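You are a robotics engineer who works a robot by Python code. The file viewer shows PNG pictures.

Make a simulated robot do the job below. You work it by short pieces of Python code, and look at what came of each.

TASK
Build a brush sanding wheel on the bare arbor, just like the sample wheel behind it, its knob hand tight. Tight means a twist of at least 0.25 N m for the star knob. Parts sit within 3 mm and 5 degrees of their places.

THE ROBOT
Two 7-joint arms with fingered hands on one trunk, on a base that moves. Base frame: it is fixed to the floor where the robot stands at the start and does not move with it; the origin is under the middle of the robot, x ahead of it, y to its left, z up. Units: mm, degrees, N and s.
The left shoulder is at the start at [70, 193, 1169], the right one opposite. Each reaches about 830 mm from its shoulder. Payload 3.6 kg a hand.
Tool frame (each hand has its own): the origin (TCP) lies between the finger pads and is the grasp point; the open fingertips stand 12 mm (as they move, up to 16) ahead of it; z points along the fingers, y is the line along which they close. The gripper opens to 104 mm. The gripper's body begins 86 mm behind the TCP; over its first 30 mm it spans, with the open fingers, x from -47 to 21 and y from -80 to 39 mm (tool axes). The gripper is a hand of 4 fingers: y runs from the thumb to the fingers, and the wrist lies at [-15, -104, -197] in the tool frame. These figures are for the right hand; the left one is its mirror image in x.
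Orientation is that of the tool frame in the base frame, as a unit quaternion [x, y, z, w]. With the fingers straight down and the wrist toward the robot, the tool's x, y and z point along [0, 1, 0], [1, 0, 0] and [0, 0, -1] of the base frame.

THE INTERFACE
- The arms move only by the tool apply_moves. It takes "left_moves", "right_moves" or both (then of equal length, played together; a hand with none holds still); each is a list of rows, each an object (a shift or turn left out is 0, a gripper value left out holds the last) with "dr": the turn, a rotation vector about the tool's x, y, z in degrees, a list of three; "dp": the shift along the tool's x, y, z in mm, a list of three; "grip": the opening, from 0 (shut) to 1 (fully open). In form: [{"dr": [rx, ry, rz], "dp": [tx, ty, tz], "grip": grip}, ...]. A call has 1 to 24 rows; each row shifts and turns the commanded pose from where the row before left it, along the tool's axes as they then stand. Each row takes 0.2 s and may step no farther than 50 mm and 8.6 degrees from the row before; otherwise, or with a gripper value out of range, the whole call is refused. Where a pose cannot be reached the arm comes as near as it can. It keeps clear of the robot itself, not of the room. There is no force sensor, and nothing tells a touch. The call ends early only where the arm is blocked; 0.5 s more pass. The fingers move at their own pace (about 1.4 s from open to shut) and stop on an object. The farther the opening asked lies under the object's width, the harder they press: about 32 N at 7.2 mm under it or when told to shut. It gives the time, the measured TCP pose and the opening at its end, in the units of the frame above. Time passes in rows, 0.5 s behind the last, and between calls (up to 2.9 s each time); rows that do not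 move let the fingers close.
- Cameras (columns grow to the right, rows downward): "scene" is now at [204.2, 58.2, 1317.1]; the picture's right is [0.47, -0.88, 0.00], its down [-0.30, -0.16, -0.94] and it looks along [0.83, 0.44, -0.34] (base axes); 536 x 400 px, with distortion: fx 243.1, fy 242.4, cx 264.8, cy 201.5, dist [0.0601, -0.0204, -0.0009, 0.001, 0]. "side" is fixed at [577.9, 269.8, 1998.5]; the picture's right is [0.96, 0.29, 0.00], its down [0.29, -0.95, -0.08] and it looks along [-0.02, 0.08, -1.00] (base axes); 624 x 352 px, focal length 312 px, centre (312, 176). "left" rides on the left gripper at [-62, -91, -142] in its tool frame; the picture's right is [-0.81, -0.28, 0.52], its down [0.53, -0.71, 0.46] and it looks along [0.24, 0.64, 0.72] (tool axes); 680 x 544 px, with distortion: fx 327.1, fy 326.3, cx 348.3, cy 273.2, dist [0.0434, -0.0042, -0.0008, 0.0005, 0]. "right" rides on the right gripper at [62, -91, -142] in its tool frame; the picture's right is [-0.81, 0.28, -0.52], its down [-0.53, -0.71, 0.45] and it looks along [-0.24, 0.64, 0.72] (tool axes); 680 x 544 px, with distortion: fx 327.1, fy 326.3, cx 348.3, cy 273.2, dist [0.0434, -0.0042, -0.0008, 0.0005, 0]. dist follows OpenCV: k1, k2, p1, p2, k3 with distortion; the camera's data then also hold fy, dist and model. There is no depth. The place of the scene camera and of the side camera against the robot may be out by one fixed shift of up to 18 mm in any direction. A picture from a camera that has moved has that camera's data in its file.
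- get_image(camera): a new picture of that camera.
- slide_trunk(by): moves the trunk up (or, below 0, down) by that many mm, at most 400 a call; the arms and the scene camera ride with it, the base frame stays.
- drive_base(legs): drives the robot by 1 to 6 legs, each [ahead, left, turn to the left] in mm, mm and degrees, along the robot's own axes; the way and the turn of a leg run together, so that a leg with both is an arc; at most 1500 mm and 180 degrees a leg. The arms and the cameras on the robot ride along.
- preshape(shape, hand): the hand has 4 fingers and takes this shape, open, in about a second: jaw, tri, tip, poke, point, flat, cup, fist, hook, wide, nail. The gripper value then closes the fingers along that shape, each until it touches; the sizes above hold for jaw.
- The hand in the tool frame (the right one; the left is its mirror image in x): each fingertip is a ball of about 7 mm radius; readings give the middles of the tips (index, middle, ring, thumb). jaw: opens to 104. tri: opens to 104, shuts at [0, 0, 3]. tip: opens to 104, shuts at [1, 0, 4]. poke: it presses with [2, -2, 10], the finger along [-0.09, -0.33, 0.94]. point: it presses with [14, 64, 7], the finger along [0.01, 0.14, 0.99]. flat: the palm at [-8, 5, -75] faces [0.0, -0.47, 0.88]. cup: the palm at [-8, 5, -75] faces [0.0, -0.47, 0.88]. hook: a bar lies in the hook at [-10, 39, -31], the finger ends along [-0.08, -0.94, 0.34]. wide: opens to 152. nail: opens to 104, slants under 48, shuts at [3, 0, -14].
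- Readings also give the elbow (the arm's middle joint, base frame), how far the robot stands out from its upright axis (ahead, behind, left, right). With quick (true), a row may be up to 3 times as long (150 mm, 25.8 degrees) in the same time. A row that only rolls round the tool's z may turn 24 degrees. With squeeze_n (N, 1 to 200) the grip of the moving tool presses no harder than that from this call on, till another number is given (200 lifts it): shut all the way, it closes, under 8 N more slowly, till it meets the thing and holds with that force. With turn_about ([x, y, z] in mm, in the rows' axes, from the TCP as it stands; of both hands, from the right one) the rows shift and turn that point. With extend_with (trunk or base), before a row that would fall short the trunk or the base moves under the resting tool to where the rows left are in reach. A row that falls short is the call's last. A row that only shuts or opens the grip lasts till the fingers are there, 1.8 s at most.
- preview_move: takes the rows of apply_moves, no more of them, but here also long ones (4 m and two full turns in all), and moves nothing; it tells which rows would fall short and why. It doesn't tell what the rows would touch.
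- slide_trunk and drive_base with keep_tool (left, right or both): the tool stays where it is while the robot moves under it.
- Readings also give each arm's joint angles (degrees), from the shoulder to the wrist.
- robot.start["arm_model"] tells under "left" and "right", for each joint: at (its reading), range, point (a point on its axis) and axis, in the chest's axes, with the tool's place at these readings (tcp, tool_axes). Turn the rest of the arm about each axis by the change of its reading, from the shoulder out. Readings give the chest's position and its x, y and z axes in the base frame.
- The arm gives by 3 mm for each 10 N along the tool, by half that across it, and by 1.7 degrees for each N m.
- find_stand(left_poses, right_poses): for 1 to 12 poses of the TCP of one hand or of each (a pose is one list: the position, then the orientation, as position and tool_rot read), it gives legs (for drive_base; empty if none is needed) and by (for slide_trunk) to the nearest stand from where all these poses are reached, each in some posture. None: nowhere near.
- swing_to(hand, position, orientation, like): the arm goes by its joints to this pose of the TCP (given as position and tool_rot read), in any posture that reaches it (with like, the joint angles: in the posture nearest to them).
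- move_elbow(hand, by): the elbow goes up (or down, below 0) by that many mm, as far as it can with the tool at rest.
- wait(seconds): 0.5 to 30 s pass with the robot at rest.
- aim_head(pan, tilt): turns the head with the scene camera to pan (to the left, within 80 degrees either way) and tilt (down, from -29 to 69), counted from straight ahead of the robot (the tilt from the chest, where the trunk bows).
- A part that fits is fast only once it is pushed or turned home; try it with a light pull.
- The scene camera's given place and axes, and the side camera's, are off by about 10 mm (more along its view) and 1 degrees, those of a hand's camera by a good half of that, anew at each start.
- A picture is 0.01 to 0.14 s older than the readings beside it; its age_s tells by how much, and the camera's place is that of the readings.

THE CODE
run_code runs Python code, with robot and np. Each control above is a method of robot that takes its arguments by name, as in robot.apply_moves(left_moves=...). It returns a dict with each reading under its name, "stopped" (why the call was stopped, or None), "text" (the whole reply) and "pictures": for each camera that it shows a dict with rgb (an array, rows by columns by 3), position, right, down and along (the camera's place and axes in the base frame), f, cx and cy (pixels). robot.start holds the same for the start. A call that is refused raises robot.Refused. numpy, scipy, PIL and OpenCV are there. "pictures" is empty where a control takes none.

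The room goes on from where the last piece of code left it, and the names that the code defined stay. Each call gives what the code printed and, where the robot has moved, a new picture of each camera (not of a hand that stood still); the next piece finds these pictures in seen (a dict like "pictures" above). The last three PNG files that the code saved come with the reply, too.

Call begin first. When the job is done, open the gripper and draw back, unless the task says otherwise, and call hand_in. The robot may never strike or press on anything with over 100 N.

Request:
begin()

```text
The code runs in /workdir/runs/start0.
t: 0.0
left_position: [282.6, 427.9, 1106.2]
left_tool_rot: [0.707, 0.707, 0.0, 0.0]
left_finger_gap: 104.0
left_shape: jaw
left_fingertips: [[-5.7, 57.7, 3.4], [11.0, 58.6, 4.3], [28.1, 60.2, -0.3], [0.3, -58.3, 2.3]]
left_joint angles: [-6.9, 63.4, 87.6, 130.6, 92.9, -105.7, 14.5]
left_elbow: [6.1, 482.7, 1074.5]
right_position: [351.4, 50.8, 1177.6]
right_tool_rot: [0.706, 0.708, -0.001, 0.001]
right_finger_gap: 103.8
right_shape: jaw
right_fingertips: [[6.9, 58.0, 3.9], [-11.2, 59.3, 4.1], [-28.6, 59.3, 0.3], [-0.4, -59.2, 2.1]]
right_joint angles: [141.1, 10.4, -66.1, 119.2, -92.3, 115.2, -74.7]
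right_elbow: [353.3, -222.5, 1301.9]
trunk travel left (down, up): [-402.0, 134.0]
robot x, y, heading: [-0.5, -0.6, -0.2]
stands out: [429.0, 260.0, 549.0, 294.0]
chest position: [53.2, 0.2, 1178.7]
chest axes: [[0.8824, 0.0, -0.4706], [0.0, 1.0, 0.0], [0.4706, 0.0, 0.8824]]
head pan, tilt: [27.9, 20.1]
at 0 s; pictures: scene, right, left, side
```

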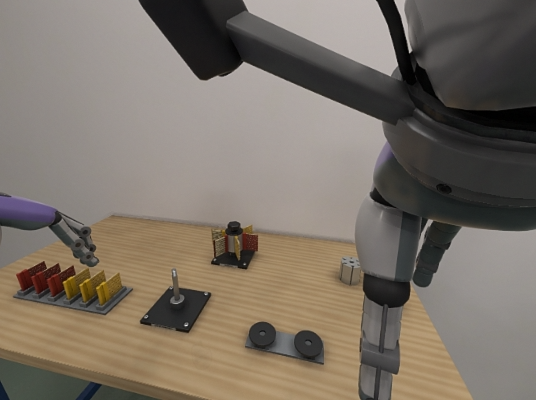

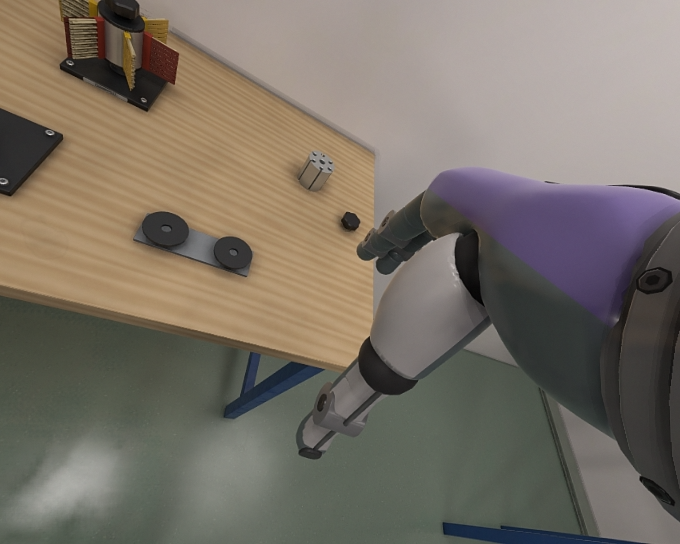

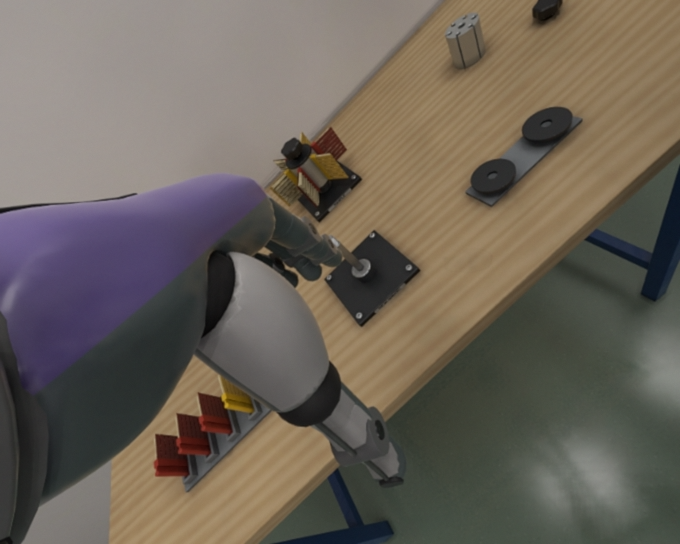

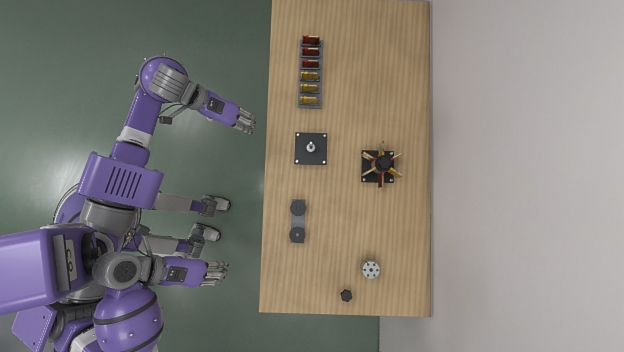

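```python
import numpy as np, cv2, json
from PIL import Image
from scipy.spatial.transform import Rotation as R
np.set_printoptions(precision=2, suppress=True, linewidth=160)
print(robot.start.keys())
for k,v in robot.start.items():
    if k not in ('pictures','text'): print(k, v)
for k,p in robot.start['pictures'].items():
    print(k, {a:(b if a!='rgb' else b.shape) for a,b in p.items()})
def crop(p, x0,y0,x1,y1, s, name):
    im = p['rgb'][y0:y1, x0:x1]
    im = cv2.resize(im, None, fx=s, fy=s, interpolation=cv2.INTER_CUBIC)
    Image.fromarray(im).save(name)
P=robot.start['pictures']
crop(P['side'],250,0,440,330,4,'a.png')
crop(P['scene'],0,200,400,400,3,'b.png')
crop(P['right'],0,0,400,300,3,'c.png')
```

```text
dict_keys(['stopped', 'text', 't', 'left_position', 'left_tool_rot', 'left_finger_gap', 'left_shape', 'left_fingertips', 'left_joint angles', 'left_elbow', 'right_position', 'right_tool_rot', 'right_finger_gap', 'right_shape', 'right_fingertips', 'right_joint angles', 'right_elbow', 'trunk travel left (down, up)', 'robot x, y, heading', 'stands out', 'chest position', 'chest axes', 'head pan, tilt', 'pictures', 'arm_model'])
stopped None
t 0.0
left_position [282.6, 427.9, 1106.2]
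left_tool_rot [0.707, 0.707, 0.0, 0.0]
left_finger_gap 104.0
left_shape jaw
left_fingertips [[-5.7, 57.7, 3.4], [11.0, 58.6, 4.3], [28.1, 60.2, -0.3], [0.3, -58.3, 2.3]]
left_joint angles [-6.9, 63.4, 87.6, 130.6, 92.9, -105.7, 14.5]
left_elbow [6.1, 482.7, 1074.5]
right_position [351.4, 50.8, 1177.6]
right_tool_rot [0.706, 0.708, -0.001, 0.001]
right_finger_gap 103.8
right_shape jaw
right_fingertips [[6.9, 58.0, 3.9], [-11.2, 59.3, 4.1], [-28.6, 59.3, 0.3], [-0.4, -59.2, 2.1]]
right_joint angles [141.1, 10.4, -66.1, 119.2, -92.3, 115.2, -74.7]
right_elbow [353.3, -222.5, 1301.9]
trunk travel left (down, up) [-402.0, 134.0]
robot x, y, heading [-0.5, -0.6, -0.2]
stands out [429.0, 260.0, 549.0, 294.0]
chest position [53.2, 0.2, 1178.7]
chest axes [[0.8824, 0.0, -0.4706], [0.0, 1.0, 0.0], [0.4706, 0.0, 0.8824]]
head pan, tilt [27.9, 20.1]
arm_model {'left': {'at': [-6.9, 63.36, 87.61, 130.62, 92.92, -105.66, 14.54], 'range': [[-66.0, 170.0], [-23.0, 147.0], [-147.0, 147.0], [2.0, 144.0], [-164.0, 164.0], [-115.0, 115.0], [-172.0, 172.0]], 'point': [[20.0, 124.6, 0.0], [20.0, 192.6, 0.0], [15.0, 276.3, -41.7], [7.5, 484.6, -113.2], [22.8, 490.6, -17.9], [51.8, 443.2, 169.9], [101.6, 443.2, 146.7]], 'axis': [[0.0, -1.0, 0.0], [0.9928, 0.0, -0.1201], [0.0538, -0.8939, 0.4451], [0.9874, -0.0187, -0.157], [-0.1479, 0.2419, -0.959], [-0.1062, -0.9679, -0.2278], [-0.9069, 0.0003, 0.4214]], 'slides': [False, False, False, False, False, False, False], 'tcp': [236.7, 428.1, 45.0], 'tool_axes': [[0.0004, 1.0, 0.0001], [0.8823, -0.0004, 0.4707], [0.4707, -0.0001, -0.8823]]}, 'right': {'at': [141.1, 10.41, -66.06, 119.17, -92.28, 115.16, -74.71], 'range': [[-66.0, 170.0], [-23.0, 147.0], [-147.0, 147.0], [2.0, 144.0], [-164.0, 164.0], [-115.0, 115.0], [-172.0, 172.0]], 'point': [[20.0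, -124.6, 0.0], [20.0, -192.6, 0.0], [77.8, -209.5, 71.6], [206.5, -222.8, 250.0], [174.4, -134.2, 271.4], [79.2, 36.8, 263.9], [129.1, 36.8, 240.8]], 'axis': [[0.0, -1.0, 0.0], [0.7783, 0.0, -0.6279], [0.6176, -0.1808, 0.7655], [-0.7574, -0.3991, 0.5168], [-0.4862, 0.873, -0.0383], [-0.4054, -0.2641, -0.8752], [0.9074, -0.0001, -0.4203]], 'slides': [False, False, False, False, False, False, False], 'tcp': [264.3, 51.8, 139.3], 'tool_axes': [[-0.0001, 1.0, -0.0005], [0.8817, 0.0003, 0.4718], [0.4718, -0.0004, -0.8817]]}}
scene {'position': array([ 204.2,   58.2, 1317.1]), 'right': array([ 0.47, -0.88,  0.  ]), 'down': array([-0.3 , -0.16, -0.94]), 'along': array([ 0.83,  0.44, -0.34]), 'f': 243.1, 'cx': 264.8, 'cy': 201.5, 'fy': 242.4, 'dist': array([ 0.06, -0.02, -0.  ,  0.  ,  0.  ]), 'model': 'radial', 'age_s': 0.031, 'rgb': (400, 536, 3)}
right {'position': array([ 262.1,  114.4, 1317.9]), 'right': array([ 0.27, -0.81,  0.52]), 'down': array([-0.71, -0.53, -0.46]), 'along': array([ 0.65, -0.24, -0.72]), 'f': 327.1, 'cx': 348.3, 'cy': 273.2, 'fy': 326.3, 'dist': array([ 0.04, -0.  , -0.  ,  0.  ,  0.  ]), 'model': 'radial', 'age_s': 0.034, 'rgb': (544, 680, 3)}
left {'position': array([ 192.2,  364.2, 1247.7]), 'right': array([-0.27, -0.81, -0.52]), 'down': array([-0.71,  0.53, -0.46]), 'along': array([ 0.65,  0.24, -0.72]), 'f': 327.1, 'cx': 348.3, 'cy': 273.2, 'fy': 326.3, 'dist': array([ 0.04, -0.  , -0.  ,  0.  ,  0.  ]), 'model': 'radial', 'age_s': 0.044, 'rgb': (544, 680, 3)}
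side {'position': array([ 577.9,  269.8, 1998.5]), 'right': array([0.96, 0.29, 0.  ]), 'down': array([ 0.29, -0.95, -0.08]), 'along': array([-0.02,  0.08, -1.  ]), 'f': 311.6, 'cx': 312.0, 'cy': 176.0, 'age_s': 0.02, 'rgb': (352, 624, 3)}
at 0 s; pictures: a.png, b.png, c.png
```

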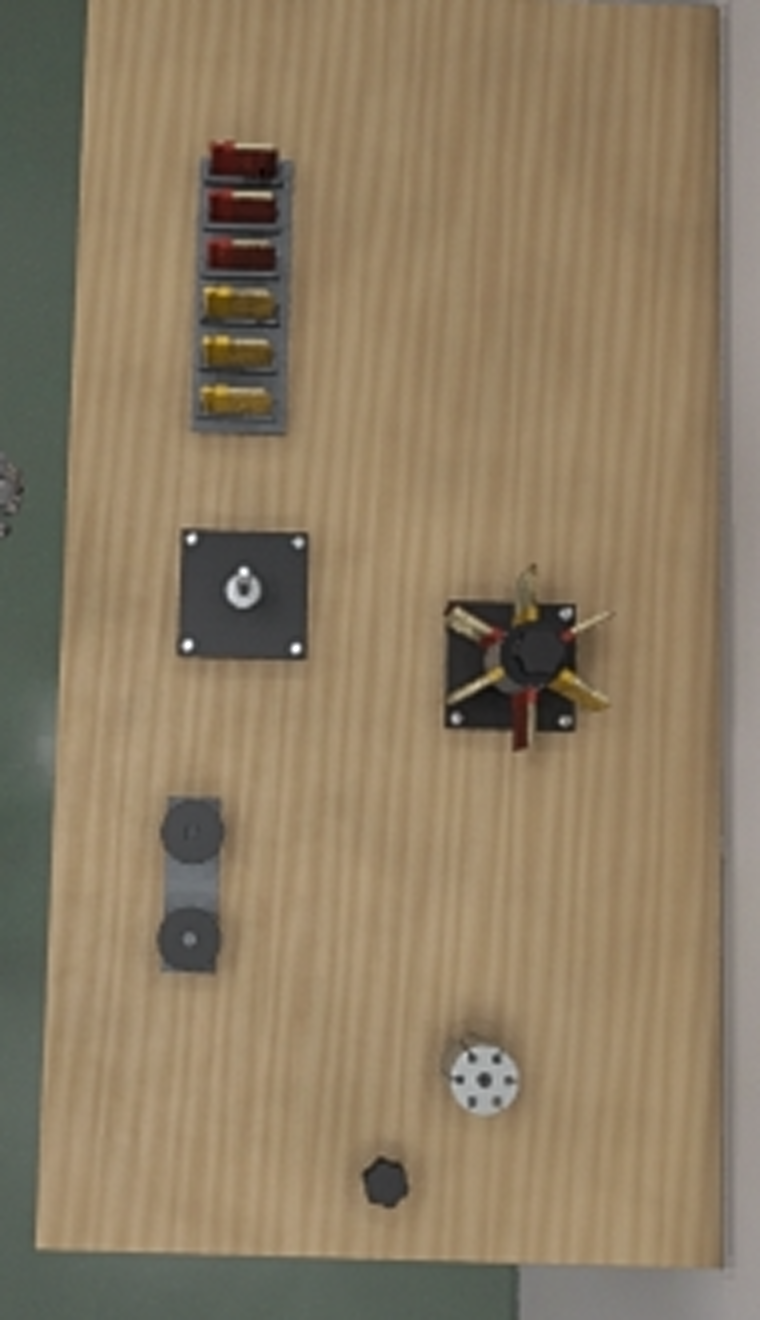

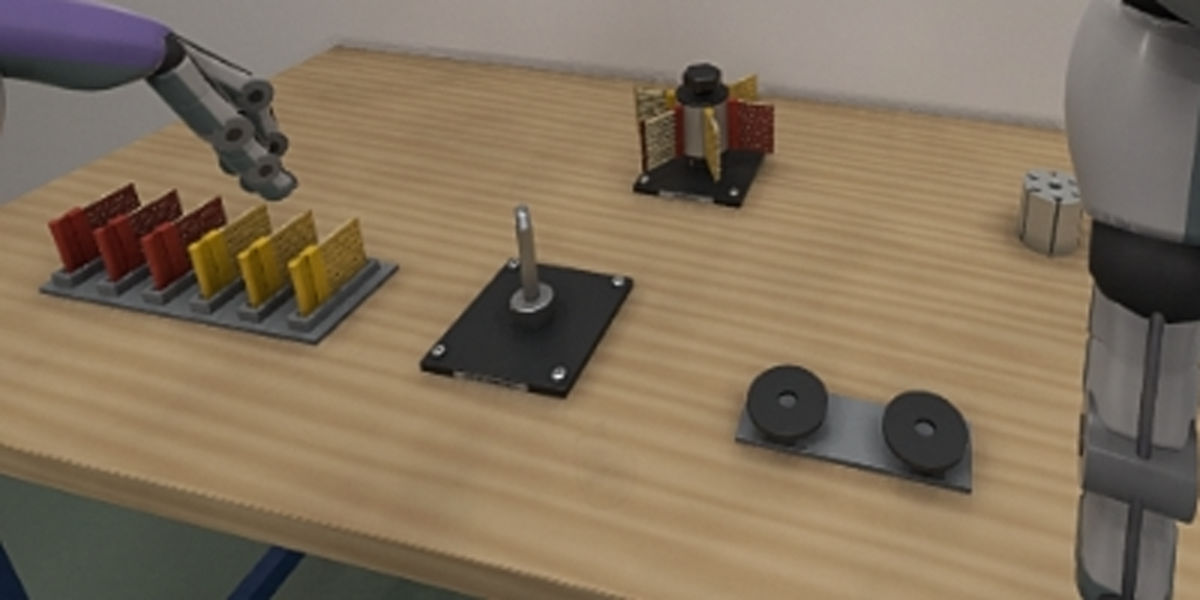

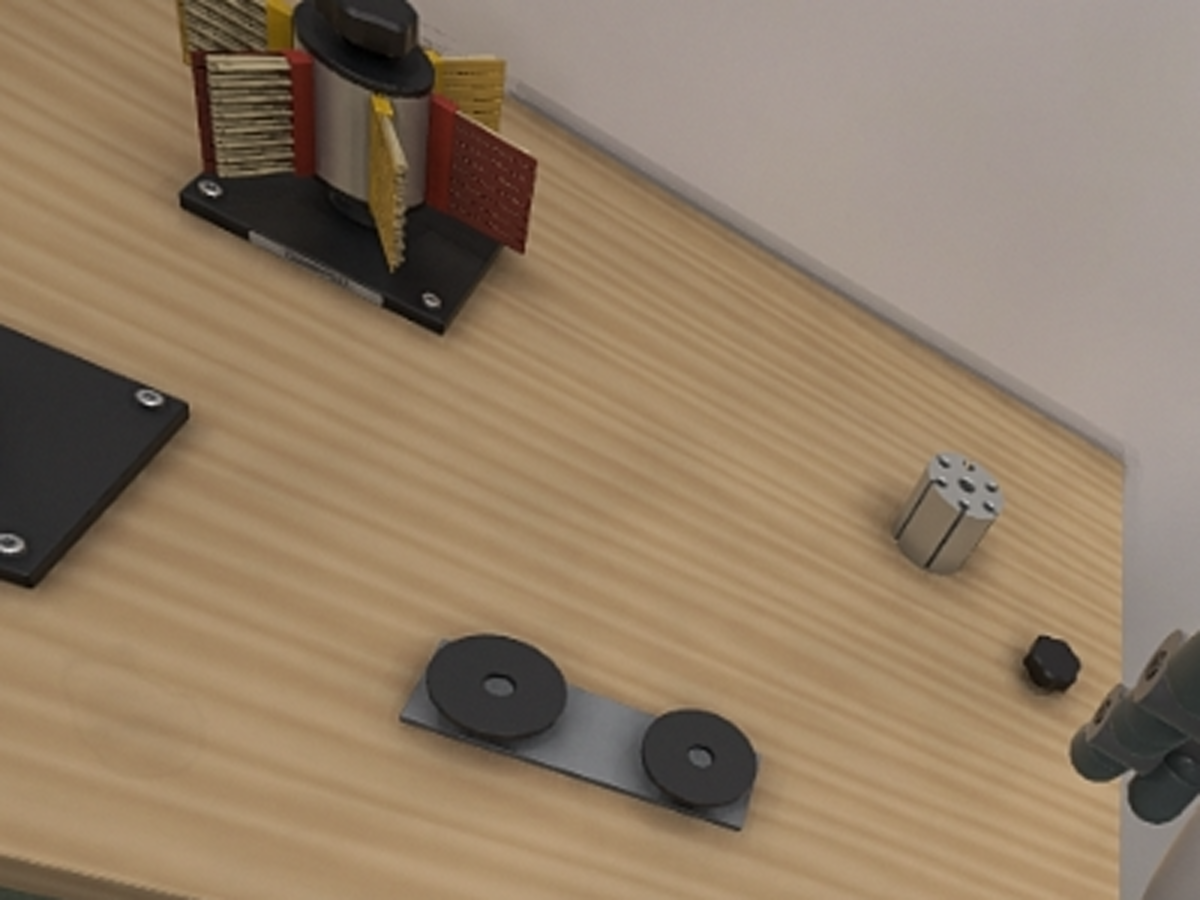

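```python
def K_of(p): return np.array([[p['f'],0,p['cx']],[0,p.get('fy',p['f']),p['cy']],[0,0,1.]])
def Rc(p):
    M=np.array([p['right'],p['down'],p['along']],float).T
    U,S,Vt=np.linalg.svd(M); return U@Vt
def dist_of(p): return np.array(p['dist'],float) if 'dist' in p else np.zeros(5)
def ray(p,u,v):
    x=cv2.undistortPoints(np.array([[[u,v]]],float),K_of(p),dist_of(p))[0,0]
    d=Rc(p)@np.array([x[0],x[1],1.]); return np.array(p['position'],float), d/np.linalg.norm(d)
def proj(p,X):
    X=np.atleast_2d(np.array(X,float)); Xc=(X-np.array(p['position']))@Rc(p)
    uv,_=cv2.projectPoints(Xc,np.zeros(3),np.zeros(3),K_of(p),dist_of(p)); return uv[:,0,:]
def onz(p,u,v,z):
    o,d=ray(p,u,v); return o+d*(z-o[2])/d[2]
def tri(obs):
    A=np.zeros((3,3));b=np.zeros(3);rs=[]
    for p,u,v in obs:
        o,d=ray(p,u,v);M=np.eye(3)-np.outer(d,d);A+=M;b+=M@o;rs.append((o,d))
    X=np.linalg.solve(A,b)
    return X,[round(float(np.linalg.norm(np.cross(X-o,d))),1) for o,d in rs]
print(P['right']['right'].tolist())
S,Rr,L,Sd=P['scene'],P['right'],P['left'],P['side']
print('disc1',tri([(Rr,166.3,228.3),(L,492,175.5),(S,262.3,333.3),(Sd,298,207.8)]))
print('disc1',tri([(Rr,166.3,228.3),(L,492,175.5)]))
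print('disc2',tri([(Rr,233.5,252),(L,546,123.5),(S,308.3,342.7),(Sd,297.3,234.7)]))
print('disc2',tri([(Rr,233.5,252),(L,546,123.5)]))
print('hub',tri([(Rr,322,162),(L,463,26),(S,351,262),(Sd,371,270)]))
print('knob',tri([(Rr,350.6,220),(L,547,7),(Sd,346.3,295.5)]))
print('arbor top',tri([(L,334,241),(S,174,270),(Sd,311,143)]))
print('screw',tri([(Rr,50,132.7),(L,373,236),(S,206,293.6),(Sd,324,162)]))
print('screw',tri([(Rr,3.6,181),(L,409,268),(S,186.3,324.3),(Sd,297,161.3)]))
print('sample knob',tri([(L,291,147),(S,234,224),(Sd,384,163)]))
```

```text
[0.2738, -0.8103, 0.5181]
disc1 (array([536.13, 240.49, 879.96]), [0.3, 8.3, 8.6, 5.0])
disc1 (array([538.57, 241.82, 869.89]), [3.2, 3.2])
disc2 (array([561.21, 149.5 , 879.61]), [1.5, 7.8, 8.4, 5.5])
disc2 (array([560.83, 149.99, 873.33]), [3.4, 3.4])
hub (array([834.68, 113.86, 916.54]), [2.6, 5.2, 8.4, 6.3])
knob (array([789.49,  -4.27, 868.67]), [5.7, 2.9, 4.9])
arbor top (array([516.99, 460.69, 969.7 ]), [11.2, 11.3, 3.9])
screw (array([577.  , 426.18, 872.81]), [1.9, 9.5, 9.9, 4.9])
screw (array([482.67, 400.11, 874.23]), [2.0, 10.3, 9.8, 5.2])
sample knob (array([766.72, 466.34, 982.65]), [8.3, 7.6, 5.6])
at 0 s; pictures: none, as the robot has not moved
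```

```python
for nm,(u,v) in dict(front_near=(259.3,312),front_far=(271.5,0),back_near=(430.5,317),rack0=(298,108.3),rack1=(321.3,108.5),rack2=(300,40),rack3=(323,40),pl0=(295,132.3),pl1=(327,133),pl2=(326.7,164.7),pl3=(294.5,164.3),foot1=(230,203),foot2=(221,236)).items():
    print(nm,onz(Sd,u,v,860 if 'foot' not in nm else 50))
print('edge R',onz(Rr,0,287,860),onz(Rr,330,361,860),onz(Rr,374,151,860))
print('edge L',onz(L,680,137,860),onz(L,400,402,860),onz(L,230,540,860))
r=robot.wait(seconds=0.5)
print(r.keys()); print(r['text'])
```

```text
front_near [ 512.49 -155.53  860.  ]
front_far [203.29 965.33 860.  ]
back_near [1096.35    4.32  860.  ]
rack0 [426.37 588.08 860.  ]
rack1 [509.82 612.69 860.  ]
rack2 [355.36 844.09 860.  ]
rack3 [439.08 869.57 860.  ]
pl0 [442.55 497.89 860.  ]
pl1 [556.87 529.94 860.  ]
pl2 [589.83 416.26 860.  ]
pl3 [476.1  383.19 860.  ]
foot1 [ 91.02 115.01  50.  ]
foot2 [101.23 -94.12  50.  ]
edge R [382.62 316.96 860.  ] [491.61 -64.78 860.  ] [1092.51   16.48  860.  ]
edge L [438.55  84.12 860.  ] [319.52 492.72 860.  ] [267.28 772.97 860.  ]
dict_keys(['stopped', 'text', 't', 'left_position', 'left_tool_rot', 'left_finger_gap', 'left_shape', 'left_fingertips', 'left_joint angles', 'left_elbow', 'right_position', 'right_tool_rot', 'right_finger_gap', 'right_shape', 'right_fingertips', 'right_joint angles', 'right_elbow', 'trunk travel left (down, up)', 'robot x, y, heading', 'stands out', 'chest position', 'chest axes', 'head pan, tilt', 'pictures'])
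t: 0.5
left_position: [282.6, 427.9, 1106.3]
left_tool_rot: [0.707, 0.707, 0.0, 0.0]
left_finger_gap: 104.0
left_shape: jaw
left_fingertips: [[-5.7, 57.7, 3.4], [11.0, 58.6, 4.3], [28.1, 60.2, -0.3], [0.3, -58.3, 2.3]]
left_joint angles: [-6.9, 63.4, 87.6, 130.6, 92.9, -105.7, 14.5]
left_elbow: [6.1, 482.7, 1074.5]
right_position: [351.4, 50.8, 1177.6]
right_tool_rot: [0.706, 0.708, -0.001, 0.001]
right_finger_gap: 103.8
right_shape: jaw
right_fingertips: [[6.9, 58.0, 3.9], [-11.2, 59.3, 4.1], [-28.6, 59.3, 0.3], [-0.4, -59.2, 2.1]]
right_joint angles: [141.1, 10.4, -66.1, 119.2, -92.3, 115.2, -74.7]
right_elbow: [353.3, -222.5, 1301.9]
trunk travel left (down, up): [-402.0, 134.0]
robot x, y, heading: [-0.5, -0.6, -0.2]
stands out: [428.0, 260.0, 549.0, 294.0]
chest position: [53.2, 0.2, 1178.7]
chest axes: [[0.8824, 0.0, -0.4706], [0.0, 1.0, 0.0], [0.4706, 0.0, 0.8824]]
head pan, tilt: [27.9, 20.1]
at 1 s; pictures: scene, side
```

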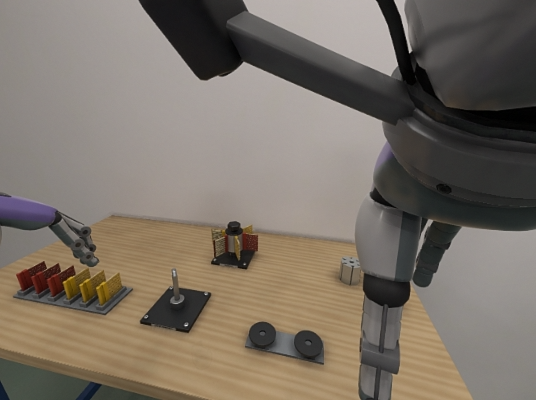

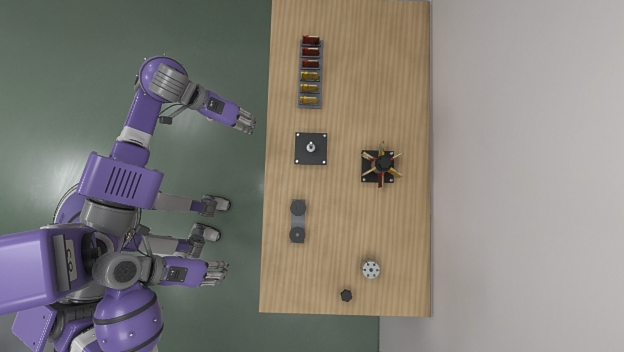

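```python
TH=np.radians(15.3)
U=np.array([np.cos(TH),np.sin(TH),0]);V=np.array([-np.sin(TH),np.cos(TH),0]);Z=np.array([0,0,1.])
def T(u,v,z): return U*u+V*v+Z*z
def toT(X): X=np.array(X,float); return np.stack([X@U,X@V,X@Z],-1)
last=r
def upd(r):
    global last
    if 'left_position' in r: last=r
    if r.get('stopped'): print('STOPPED:',r['stopped'])
    return r
def pose(h,r=None):
    r=r or last
    return np.array(r[h+'_position'],float), R.from_quat(r[h+'_tool_rot'])
R0=R.from_matrix(np.array([[0,1,0],[1,0,0],[0,0,-1.]]).T)
def down(yaw=0,pitch=0,roll=0):
    # yaw about world z relative to table frame; pitch>0: fingers point forward (toward tool +y); roll about tool y
    return R.from_euler('z',np.degrees(TH)+yaw,degrees=True)*R0*R.from_euler('x',-pitch,degrees=True)*R.from_euler('y',roll,degrees=True)
AM=robot.start['arm_model']
def fk(h,q):
    m=AM[h]; Rm=np.eye(3); t=np.zeros(3); pts=[];axs=[]
    for i in range(7):
        a=np.array(m['axis'][i]);p=np.array(m['point'][i])
        pts.append(Rm@p+t);axs.append(Rm@a)
        Ri=R.from_rotvec(a/np.linalg.norm(a)*np.radians(q[i]-m['at'][i])).as_matrix()
        t=Rm@(p-Ri@p)+t; Rm=Rm@Ri
    return Rm@np.array(m['tcp'])+t, Rm@np.array(m['tool_axes']).T, np.array(pts), np.array(axs)
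def chest(r=None):
    r=r or last
    return np.array(r['chest position']), np.array(r['chest axes']).T
def ik(h,p,Rt,q0,ch=None,iters=80,margin=6):
    c,C=ch or chest()
    pt=C.T@(p-c); Rg=C.T@Rt.as_matrix(); q=np.array(q0,float); rg=np.array(AM[h]['range']); mid=rg.mean(1); half=(rg[:,1]-rg[:,0])/2
    for it in range(iters):
        x,Rx,pts,axs=fk(h,q)
        e=np.r_[(pt-x)/300,R.from_matrix(Rg@Rx.T).as_rotvec()]
        J=np.vstack([np.cross(axs,x-pts).T/300,axs.T])
        Jp=J.T@np.linalg.inv(J@J.T+1e-3*np.eye(6))
        g=-((q-mid)/half)**5*0.3 if it<iters-15 else np.zeros(7)
        dq=Jp@e+(np.eye(7)-Jp@J)@g
        n=np.abs(dq).max()
        if n>0.3: dq*=0.3/n
        q=np.clip(q+np.degrees(dq),rg[:,0]+1,rg[:,1]-1)
    x,Rx,pts,axs=fk(h,q)
    err=np.linalg.norm(pt-x)+5*np.degrees(R.from_matrix(Rg@Rx.T).magnitude())
    return q,err,np.minimum(q-rg[:,0],rg[:,1]-q).min(),C@pts[3]+c
for h in ('left','right'):
    x,Rx,_,_=fk(h,last[h+'_joint angles']); c,C=chest(); print(C@x+c, last[h+'_position'])
print(ik('right',np.array([330,-330,1100.]),R0,[-6.9,63.4,-87.6,130.6,-92.9,105.7,-14.5]))
print(robot.find_stand(right_poses=[list(T(835,-110,900))+list(down().as_quat()),list(T(619,304,1020))+list(down().as_quat())]))
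```

```text
[ 283.23  428.43 1107.05] [282.6, 427.9, 1106.3]
[ 352.02   51.83 1177.02] [351.4, 50.8, 1177.6]
(array([  -9.46,   76.7 ,   78.75,  141.85,  -89.16,   95.13, -141.06]), np.float64(2.768671420699524e-13), np.float64(2.14957194065272), array([  48.54, -502.61, 1131.01]))
{'stopped': None, 'text': 'legs: [[150.0, 150.0, 0.0], [0.0, 0.0, 15.0]]\nby: 0.0', 'legs': [[150.0, 150.0, 0.0], [0.0, 0.0, 15.0]], 'by': 0.0, 'pictures': {}}
at 1 s; pictures: scene, side
```

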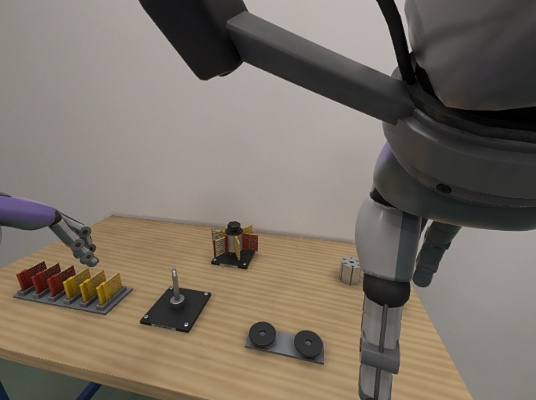

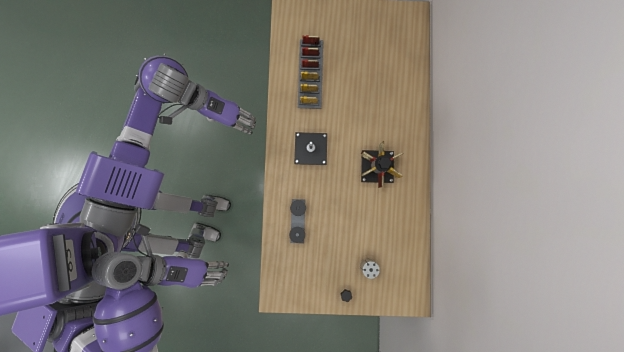

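```python
def mkrows(p0,Ra,p1,Rb,step=40,astep=7.5,nmin=1,grip=None):
    ang=np.degrees((Ra.inv()*Rb).magnitude()); d=np.linalg.norm(p1-p0)
    n=max(nmin,int(np.ceil(d/step)),int(np.ceil(ang/astep)))
    rv=(Ra.inv()*Rb).as_rotvec()/n; rows=[];Rk=Ra
    for i in range(n):
        row={'dp':[float(x) for x in Rk.inv().apply((p1-p0)/n)],'dr':[float(x) for x in np.degrees(rv)]}
        if grip is not None: row['grip']=float(grip)
        rows.append(row); Rk=Rk*R.from_rotvec(rv)
    return rows
def play(h,rows,**kw):
    for i in range(0,len(rows),24):
        r=upd(robot.apply_moves(**{h+'_moves':rows[i:i+24]},**kw))
        if r.get('stopped'): break
    return r
def show(h):
    p,Rt=pose(h); e=(down().inv()*Rt)
    yaw=np.degrees(np.arctan2(Rt.apply([0,1,0])@V,Rt.apply([0,1,0])@U))
    print(h,'T',toT(p),'yaw %.1f'%yaw,'z',toT(Rt.apply([0,0,1])).round(3).tolist(),'gap',last[h+'_finger_gap'],'q',last[h+'_joint angles'],'t',last['t'])
def go(h,p,Rt=None,step=40,astep=7.5,grip=None,quiet=False,**kw):
    p0,Ra=pose(h); Rt=Ra if Rt is None else Rt
    r=play(h,mkrows(p0,Ra,np.array(p,float),Rt,step,astep,grip=grip),**kw)
    p1,Rb=pose(h)
    if not quiet:
        show(h); print('   err',toT(p1-p),'%.2f deg'%np.degrees((Rt.inv()*Rb).magnitude()))
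    return r
r=go('right',np.array([380,-300,1120.]),R0)
print(r['text'])
r=upd(robot.slide_trunk(by=80)); print(r['text'])
```

```text
right T [ 290.82 -392.55 1115.9 ] yaw -15.1 z [-0.001, -0.003, -1.0] gap 103.8 q [133.2, 89.4, -70.9, 135.6, -92.0, 88.3, -133.9] t 2.9
   err [ 3.45 -2.91 -4.1 ] 0.23 deg
t: 2.9
left_position: [282.8, 428.3, 1106.1]
left_tool_rot: [0.707, 0.707, 0.0, 0.0]
left_finger_gap: 104.0
left_shape: jaw
left_fingertips: [[-5.7, 57.7, 3.4], [11.0, 58.6, 4.3], [28.1, 60.2, -0.3], [0.3, -58.3, 2.3]]
left_joint angles: [-7.1, 63.0, 87.2, 130.8, 92.6, -105.4, 14.4]
left_elbow: [6.6, 482.3, 1073.9]
right_position: [384.1, -301.9, 1115.9]
right_tool_rot: [0.706, 0.708, -0.001, 0.001]
right_finger_gap: 103.8
right_shape: jaw
right_fingertips: [[6.9, 58.0, 3.9], [-11.2, 59.3, 4.1], [-28.6, 59.3, 0.3], [-0.4, -59.2, 2.1]]
right_joint angles: [133.2, 89.4, -70.9, 135.6, -92.0, 88.3, -133.9]
right_elbow: [97.8, -503.4, 1191.9]
right joints allow a turn about the tool's z of: [40.0, -30.0]
trunk travel left (down, up): [-402.0, 134.0]
robot x, y, heading: [-0.5, -0.5, -0.2]
stands out: [459.0, 260.0, 549.0, 570.0]
chest position: [52.5, 0.0, 1181.0]
chest axes: [[0.8839, -0.0001, -0.4676], [0.0, 1.0, -0.0003], [0.4676, 0.0002, 0.8839]]
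head pan, tilt: [27.9, 20.1]
t: 4.5
left_position: [282.9, 429.0, 1186.3]
left_tool_rot: [0.708, 0.706, 0.001, 0.0]
left_finger_gap: 104.0
left_shape: jaw
left_fingertips: [[-5.7, 57.7, 3.4], [11.0, 58.6, 4.3], [28.1, 60.2, -0.3], [0.3, -58.3, 2.3]]
left_joint angles: [5.1, 63.1, 68.4, 129.2, 85.6, -111.3, 14.7]
left_elbow: [31.3, 485.0, 1137.8]
right_position: [378.5, -298.6, 1196.8]
right_tool_rot: [0.706, 0.708, -0.002, 0.001]
right_finger_gap: 103.4
right_shape: jaw
right_fingertips: [[6.9, 58.0, 3.9], [-11.2, 59.3, 4.1], [-28.6, 59.3, 0.3], [-0.4, -59.2, 2.1]]
right_joint angles: [87.6, 83.8, -35.2, 132.7, -96.2, 91.1, -134.0]
right_elbow: [99.6, -504.4, 1258.4]
trunk travel left (down, up): [-482.0, 54.0]
robot x, y, heading: [-0.5, -0.6, -0.2]
stands out: [455.0, 260.0, 549.0, 570.0]
chest position: [24.4, -0.1, 1261.9]
chest axes: [[0.9466, 0.0, -0.3223], [0.0, 1.0, 0.0], [0.3223, 0.0, 0.9466]]
head pan, tilt: [27.9, 20.1]
at 4 s; pictures: scene, right, left, side
```

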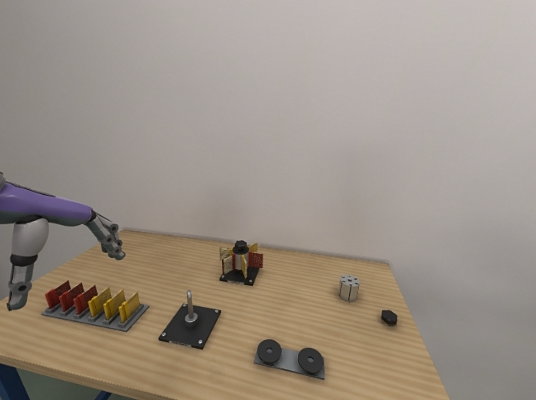

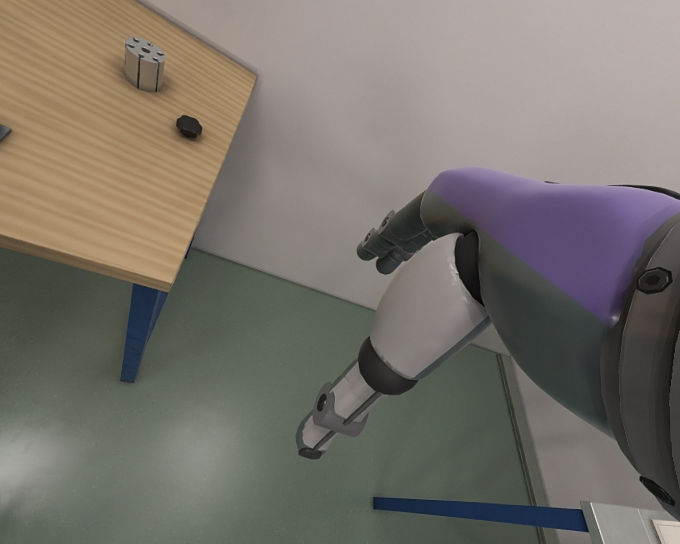

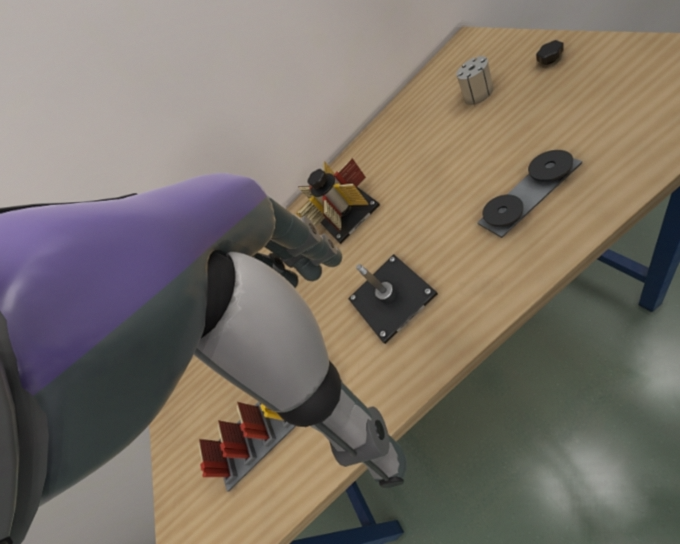

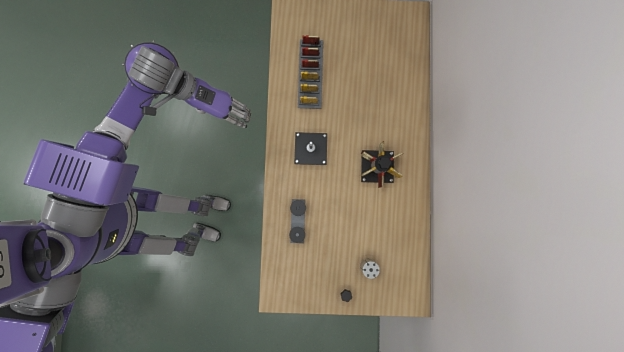

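```python
import time
def chest_at(u,v,z=1262,bow=18.8,ahead=24.4,head=0):
    Rz=R.from_euler('z',np.degrees(TH)+head,degrees=True)
    return T(u,v,z)+Rz.apply([ahead,0,0]), (Rz*R.from_euler('y',bow,degrees=True)).as_matrix()
t0=time.time()
def yawrange(h,p,ch,yaws,pitch=0):
    q0={'left':[30,60,40,100,85,-80,14],'right':[30,60,-40,100,-85,80,-104]}[h]
    out=''
    for y in yaws:
        q,e,m,el=ik(h,p,down(y,pitch),q0,ch,iters=45)
        out+=('#' if (e<1 and m>8) else '+' if e<1 else '.')
    return out
yaws=range(-90,121,15)
print(list(yaws))
for (z,bow,ah) in [(1262,18.8,24.4),(1179,28,53)]:
  for fw in (350,450,550):
    for lat in (-200,0,150):
        print(z,fw,lat,yawrange('right',T(fw,lat,900),chest_at(0,0,z,bow,ah),yaws),yawrange('right',T(fw,lat,1000),chest_at(0,0,z,bow,ah),yaws))
print(time.time()-t0)
```

```text
[-90, -75, -60, -45, -30, -15, 0, 15, 30, 45, 60, 75, 90, 105, 120]
1262 350 -200 ###++..+##..... ##+......+.....
1262 350 0 #######++###... ######++++#+...
1262 350 150 ....++######+.. ....+#######...
1262 450 -200 #########...... #########......
1262 450 0 ###########.... ###########....
1262 450 150 ...++######.... ...++######....
1262 550 -200 #########...... #########......
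1262 550 0 +#########..... ##########.....
1262 550 150 .....#####..... ....+#####.....
1179 350 -200 #+............# ++............#
1179 350 0 #####+++.++#..# #####++...+#..#
1179 350 150 ....++######+.# ...++#######+.#
1179 450 -200 #########.....# #####++##.....#
1179 450 0 ###########...# ###########...#
1179 450 150 ...++######+..# ...+#######+..#
1179 550 -200 #########.....# #########.....#
1179 550 0 ##########....# +#########....#
1179 550 150 ....+#####+.... ....+#####+....
25.84400510787964
at 4 s; pictures: none, as the robot has not moved
```

```python
r=upd(robot.drive_base(legs=[[92,305,0],[0,0,15.5]])); print(r['text'])
r=upd(robot.aim_head(pan=0,tilt=25)); print(r['text'])
```

```text
t: 8.7
left_position: [256.1, 781.6, 1187.1]
left_tool_rot: [0.607, 0.794, 0.0, 0.001]
left_finger_gap: 104.0
left_shape: jaw
left_fingertips: [[-5.7, 57.7, 3.4], [11.0, 58.6, 4.3], [28.1, 60.2, -0.3], [0.3, -58.3, 2.3]]
left_joint angles: [5.1, 63.3, 68.4, 129.0, 85.8, -111.5, 14.7]
left_elbow: [-3.1, 770.2, 1140.1]
right_position: [541.6, 105.1, 1198.0]
right_tool_rot: [0.607, 0.795, 0.0, 0.002]
right_finger_gap: 103.4
right_shape: jaw
right_fingertips: [[6.9, 58.0, 3.9], [-11.2, 59.3, 4.1], [-28.6, 59.3, 0.3], [-0.4, -59.2, 2.1]]
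right_joint angles: [87.8, 83.8, -35.2, 132.6, -96.1, 91.3, -134.1]
right_elbow: [325.5, -164.6, 1259.6]
trunk travel left (down, up): [-480.0, 56.0]
robot x, y, heading: [96.6, 292.6, 15.3]
stands out: [455.0, 260.0, 549.0, 571.0]
chest position: [120.3, 301.5, 1262.3]
chest axes: [[0.9134, 0.2489, -0.3222], [-0.2629, 0.9648, 0.0001], [0.3109, 0.0846, 0.9467]]
head pan, tilt: [27.9, 20.1]
t: 10.0
left_position: [256.0, 781.8, 1187.1]
left_tool_rot: [0.607, 0.794, 0.0, 0.001]
left_finger_gap: 104.0
left_shape: jaw
left_fingertips: [[-5.7, 57.7, 3.4], [11.0, 58.6, 4.3], [28.1, 60.2, -0.3], [0.3, -58.3, 2.3]]
left_joint angles: [5.1, 63.3, 68.4, 129.0, 85.8, -111.5, 14.8]
left_elbow: [-3.1, 770.2, 1140.1]
right_position: [541.6, 105.3, 1197.9]
right_tool_rot: [0.607, 0.795, 0.0, 0.002]
right_finger_gap: 103.4
right_shape: jaw
right_fingertips: [[6.9, 58.0, 3.9], [-11.2, 59.3, 4.1], [-28.6, 59.3, 0.3], [-0.4, -59.2, 2.1]]
right_joint angles: [87.8, 83.8, -35.2, 132.6, -96.1, 91.2, -134.1]
right_elbow: [325.5, -164.6, 1259.6]
trunk travel left (down, up): [-480.0, 56.0]
robot x, y, heading: [96.6, 292.6, 15.4]
stands out: [455.0, 260.0, 549.0, 571.0]
chest position: [120.3, 301.6, 1262.3]
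chest axes: [[0.9133, 0.2491, -0.3223], [-0.2631, 0.9648, 0.0], [0.3109, 0.0848, 0.9466]]
head pan, tilt: [0.1, 24.9]
at 10 s; pictures: scene, right, left, side
```

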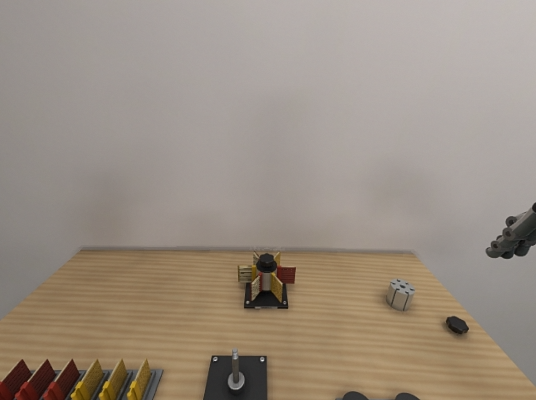

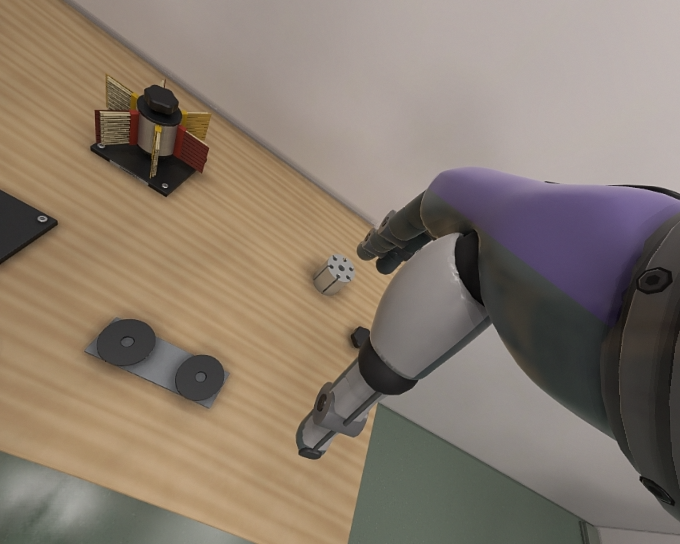

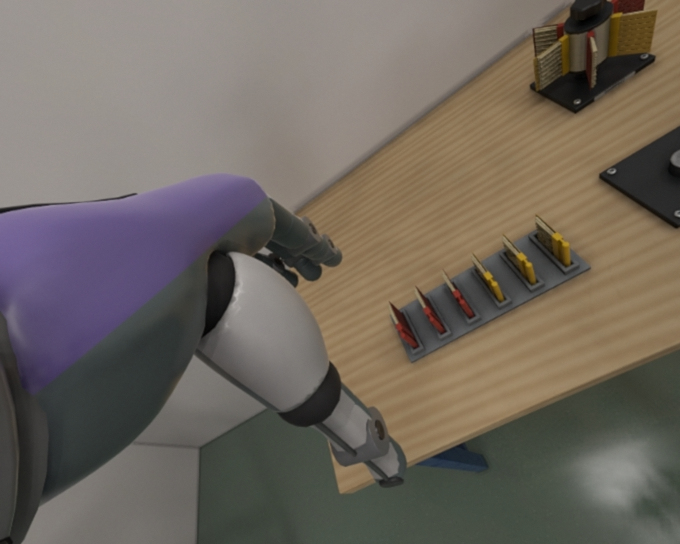

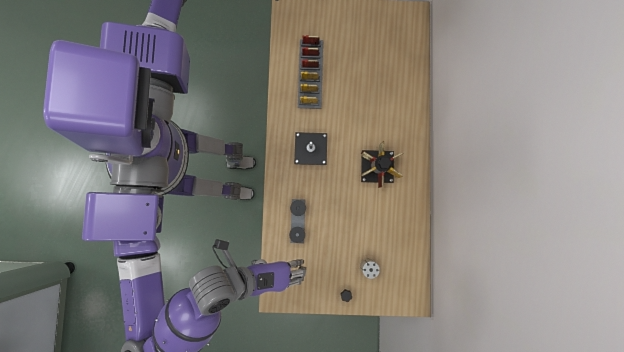

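```python
DB=[]
def snap(cam,settle=0.0):
    if settle: upd(robot.wait(seconds=settle))
    r=robot.get_image(camera=cam); upd(r)
    p=r['pictures'][cam]; p['cam']=cam
    if cam in('left','right'): p['tool']=pose(cam)
    DB.append(p); return len(DB)-1
r=upd(robot.aim_head(pan=0,tilt=52))
i=snap('right');i=snap('left');print(robot.get_image(camera='right').keys())
go('right',T(640,120,1100),down(0),step=30)
i=snap('right',0.5);print(i);show('right')
go('right',T(780,150,1020),down(10,20),step=30)
i=snap('right',0.5);print(i);show('right')
Image.fromarray(DB[2]['rgb']).save('a.png')
```

```text
dict_keys(['stopped', 'text', 'taken', 'pictures'])
right T [ 641.79  122.18 1101.8 ] yaw -0.0 z [0.001, -0.004, -1.0] gap 103.4 q [86.9, 45.3, -55.4, 125.5, -128.5, 100.5, -116.2] t 13.2
   err [1.79 2.18 1.8 ] 0.26 deg
2
right T [ 641.77  122.5  1101.8 ] yaw -0.0 z [0.004, -0.002, -1.0] gap 103.4 q [86.8, 45.3, -55.3, 125.5, -128.6, 100.4, -116.1] t 13.7
right T [ 776.37  147.98 1016.3 ] yaw 10.0 z [0.327, 0.06, -0.943] gap 103.4 q [76.5, 40.5, -63.0, 104.1, -155.1, 61.3, -126.4] t 15.3
   err [-3.63 -2.02 -3.7 ] 0.63 deg
3
right T [ 775.97  147.68 1015.8 ] yaw 9.8 z [0.327, 0.063, -0.943] gap 103.4 q [76.4, 40.6, -63.0, 104.2, -155.3, 61.2, -126.2] t 15.8
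at 16 s; pictures: scene, right, side, a.png
```

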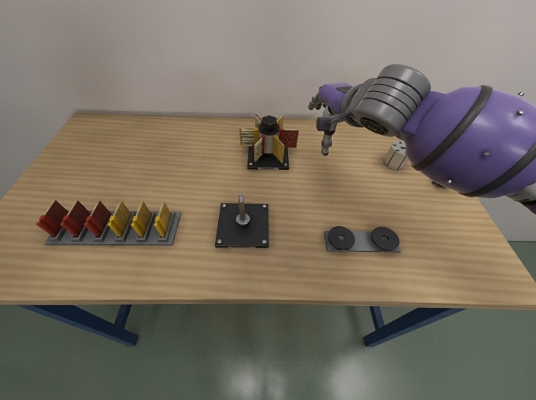

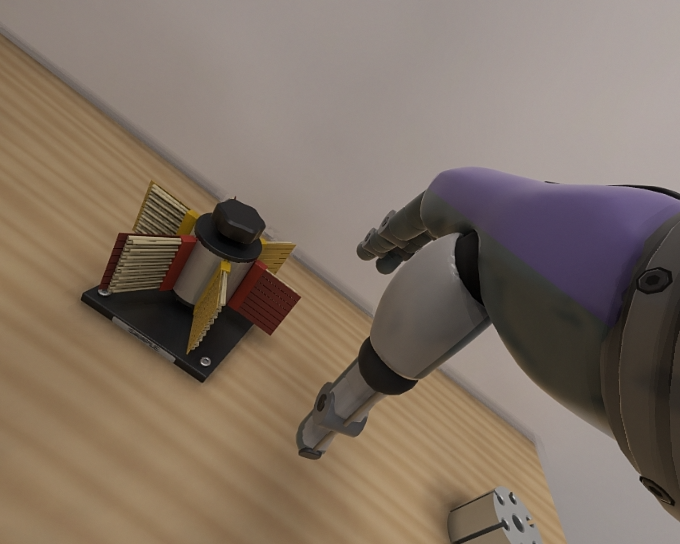

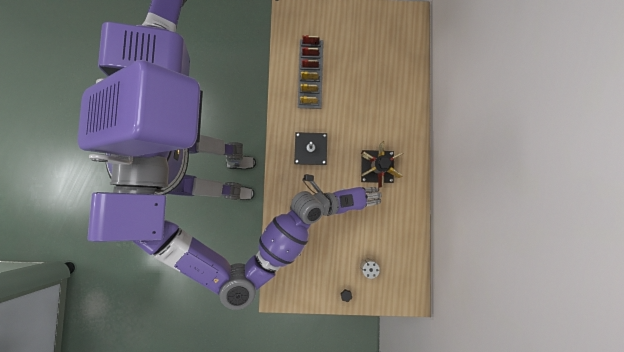

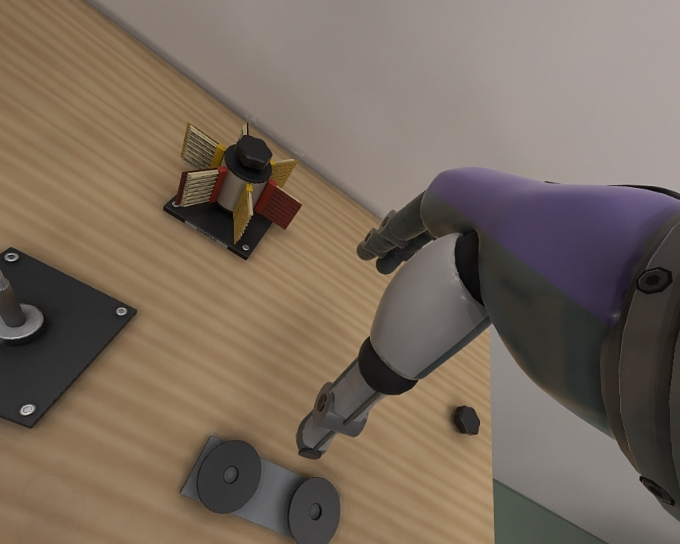

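```python
crop(DB[3],70,160,320,400,4,'a.png')
go('right',T(760,130,950),down(15,50),step=25)
i=snap('right',0.5);print(i);show('right'); print(toT(DB[i]['position']))
```

```text
right T [ 774.05  144.06 1004.7 ] yaw 11.0 z [0.415, 0.09, -0.905] gap 103.4 q [71.3, 43.0, -62.6, 106.4, -163.9, 54.8, -122.4] t 16.5
   err [14.05 14.06 54.7 ] 25.15 deg
4
right T [ 773.95  144.08 1004.8 ] yaw 11.0 z [0.415, 0.09, -0.905] gap 103.4 q [71.4, 43.0, -62.6, 106.4, -163.8, 54.8, -122.4] t 17.0
[ 623.82  176.65 1095.5 ]
at 17 s; pictures: scene, right, side, a.png
```

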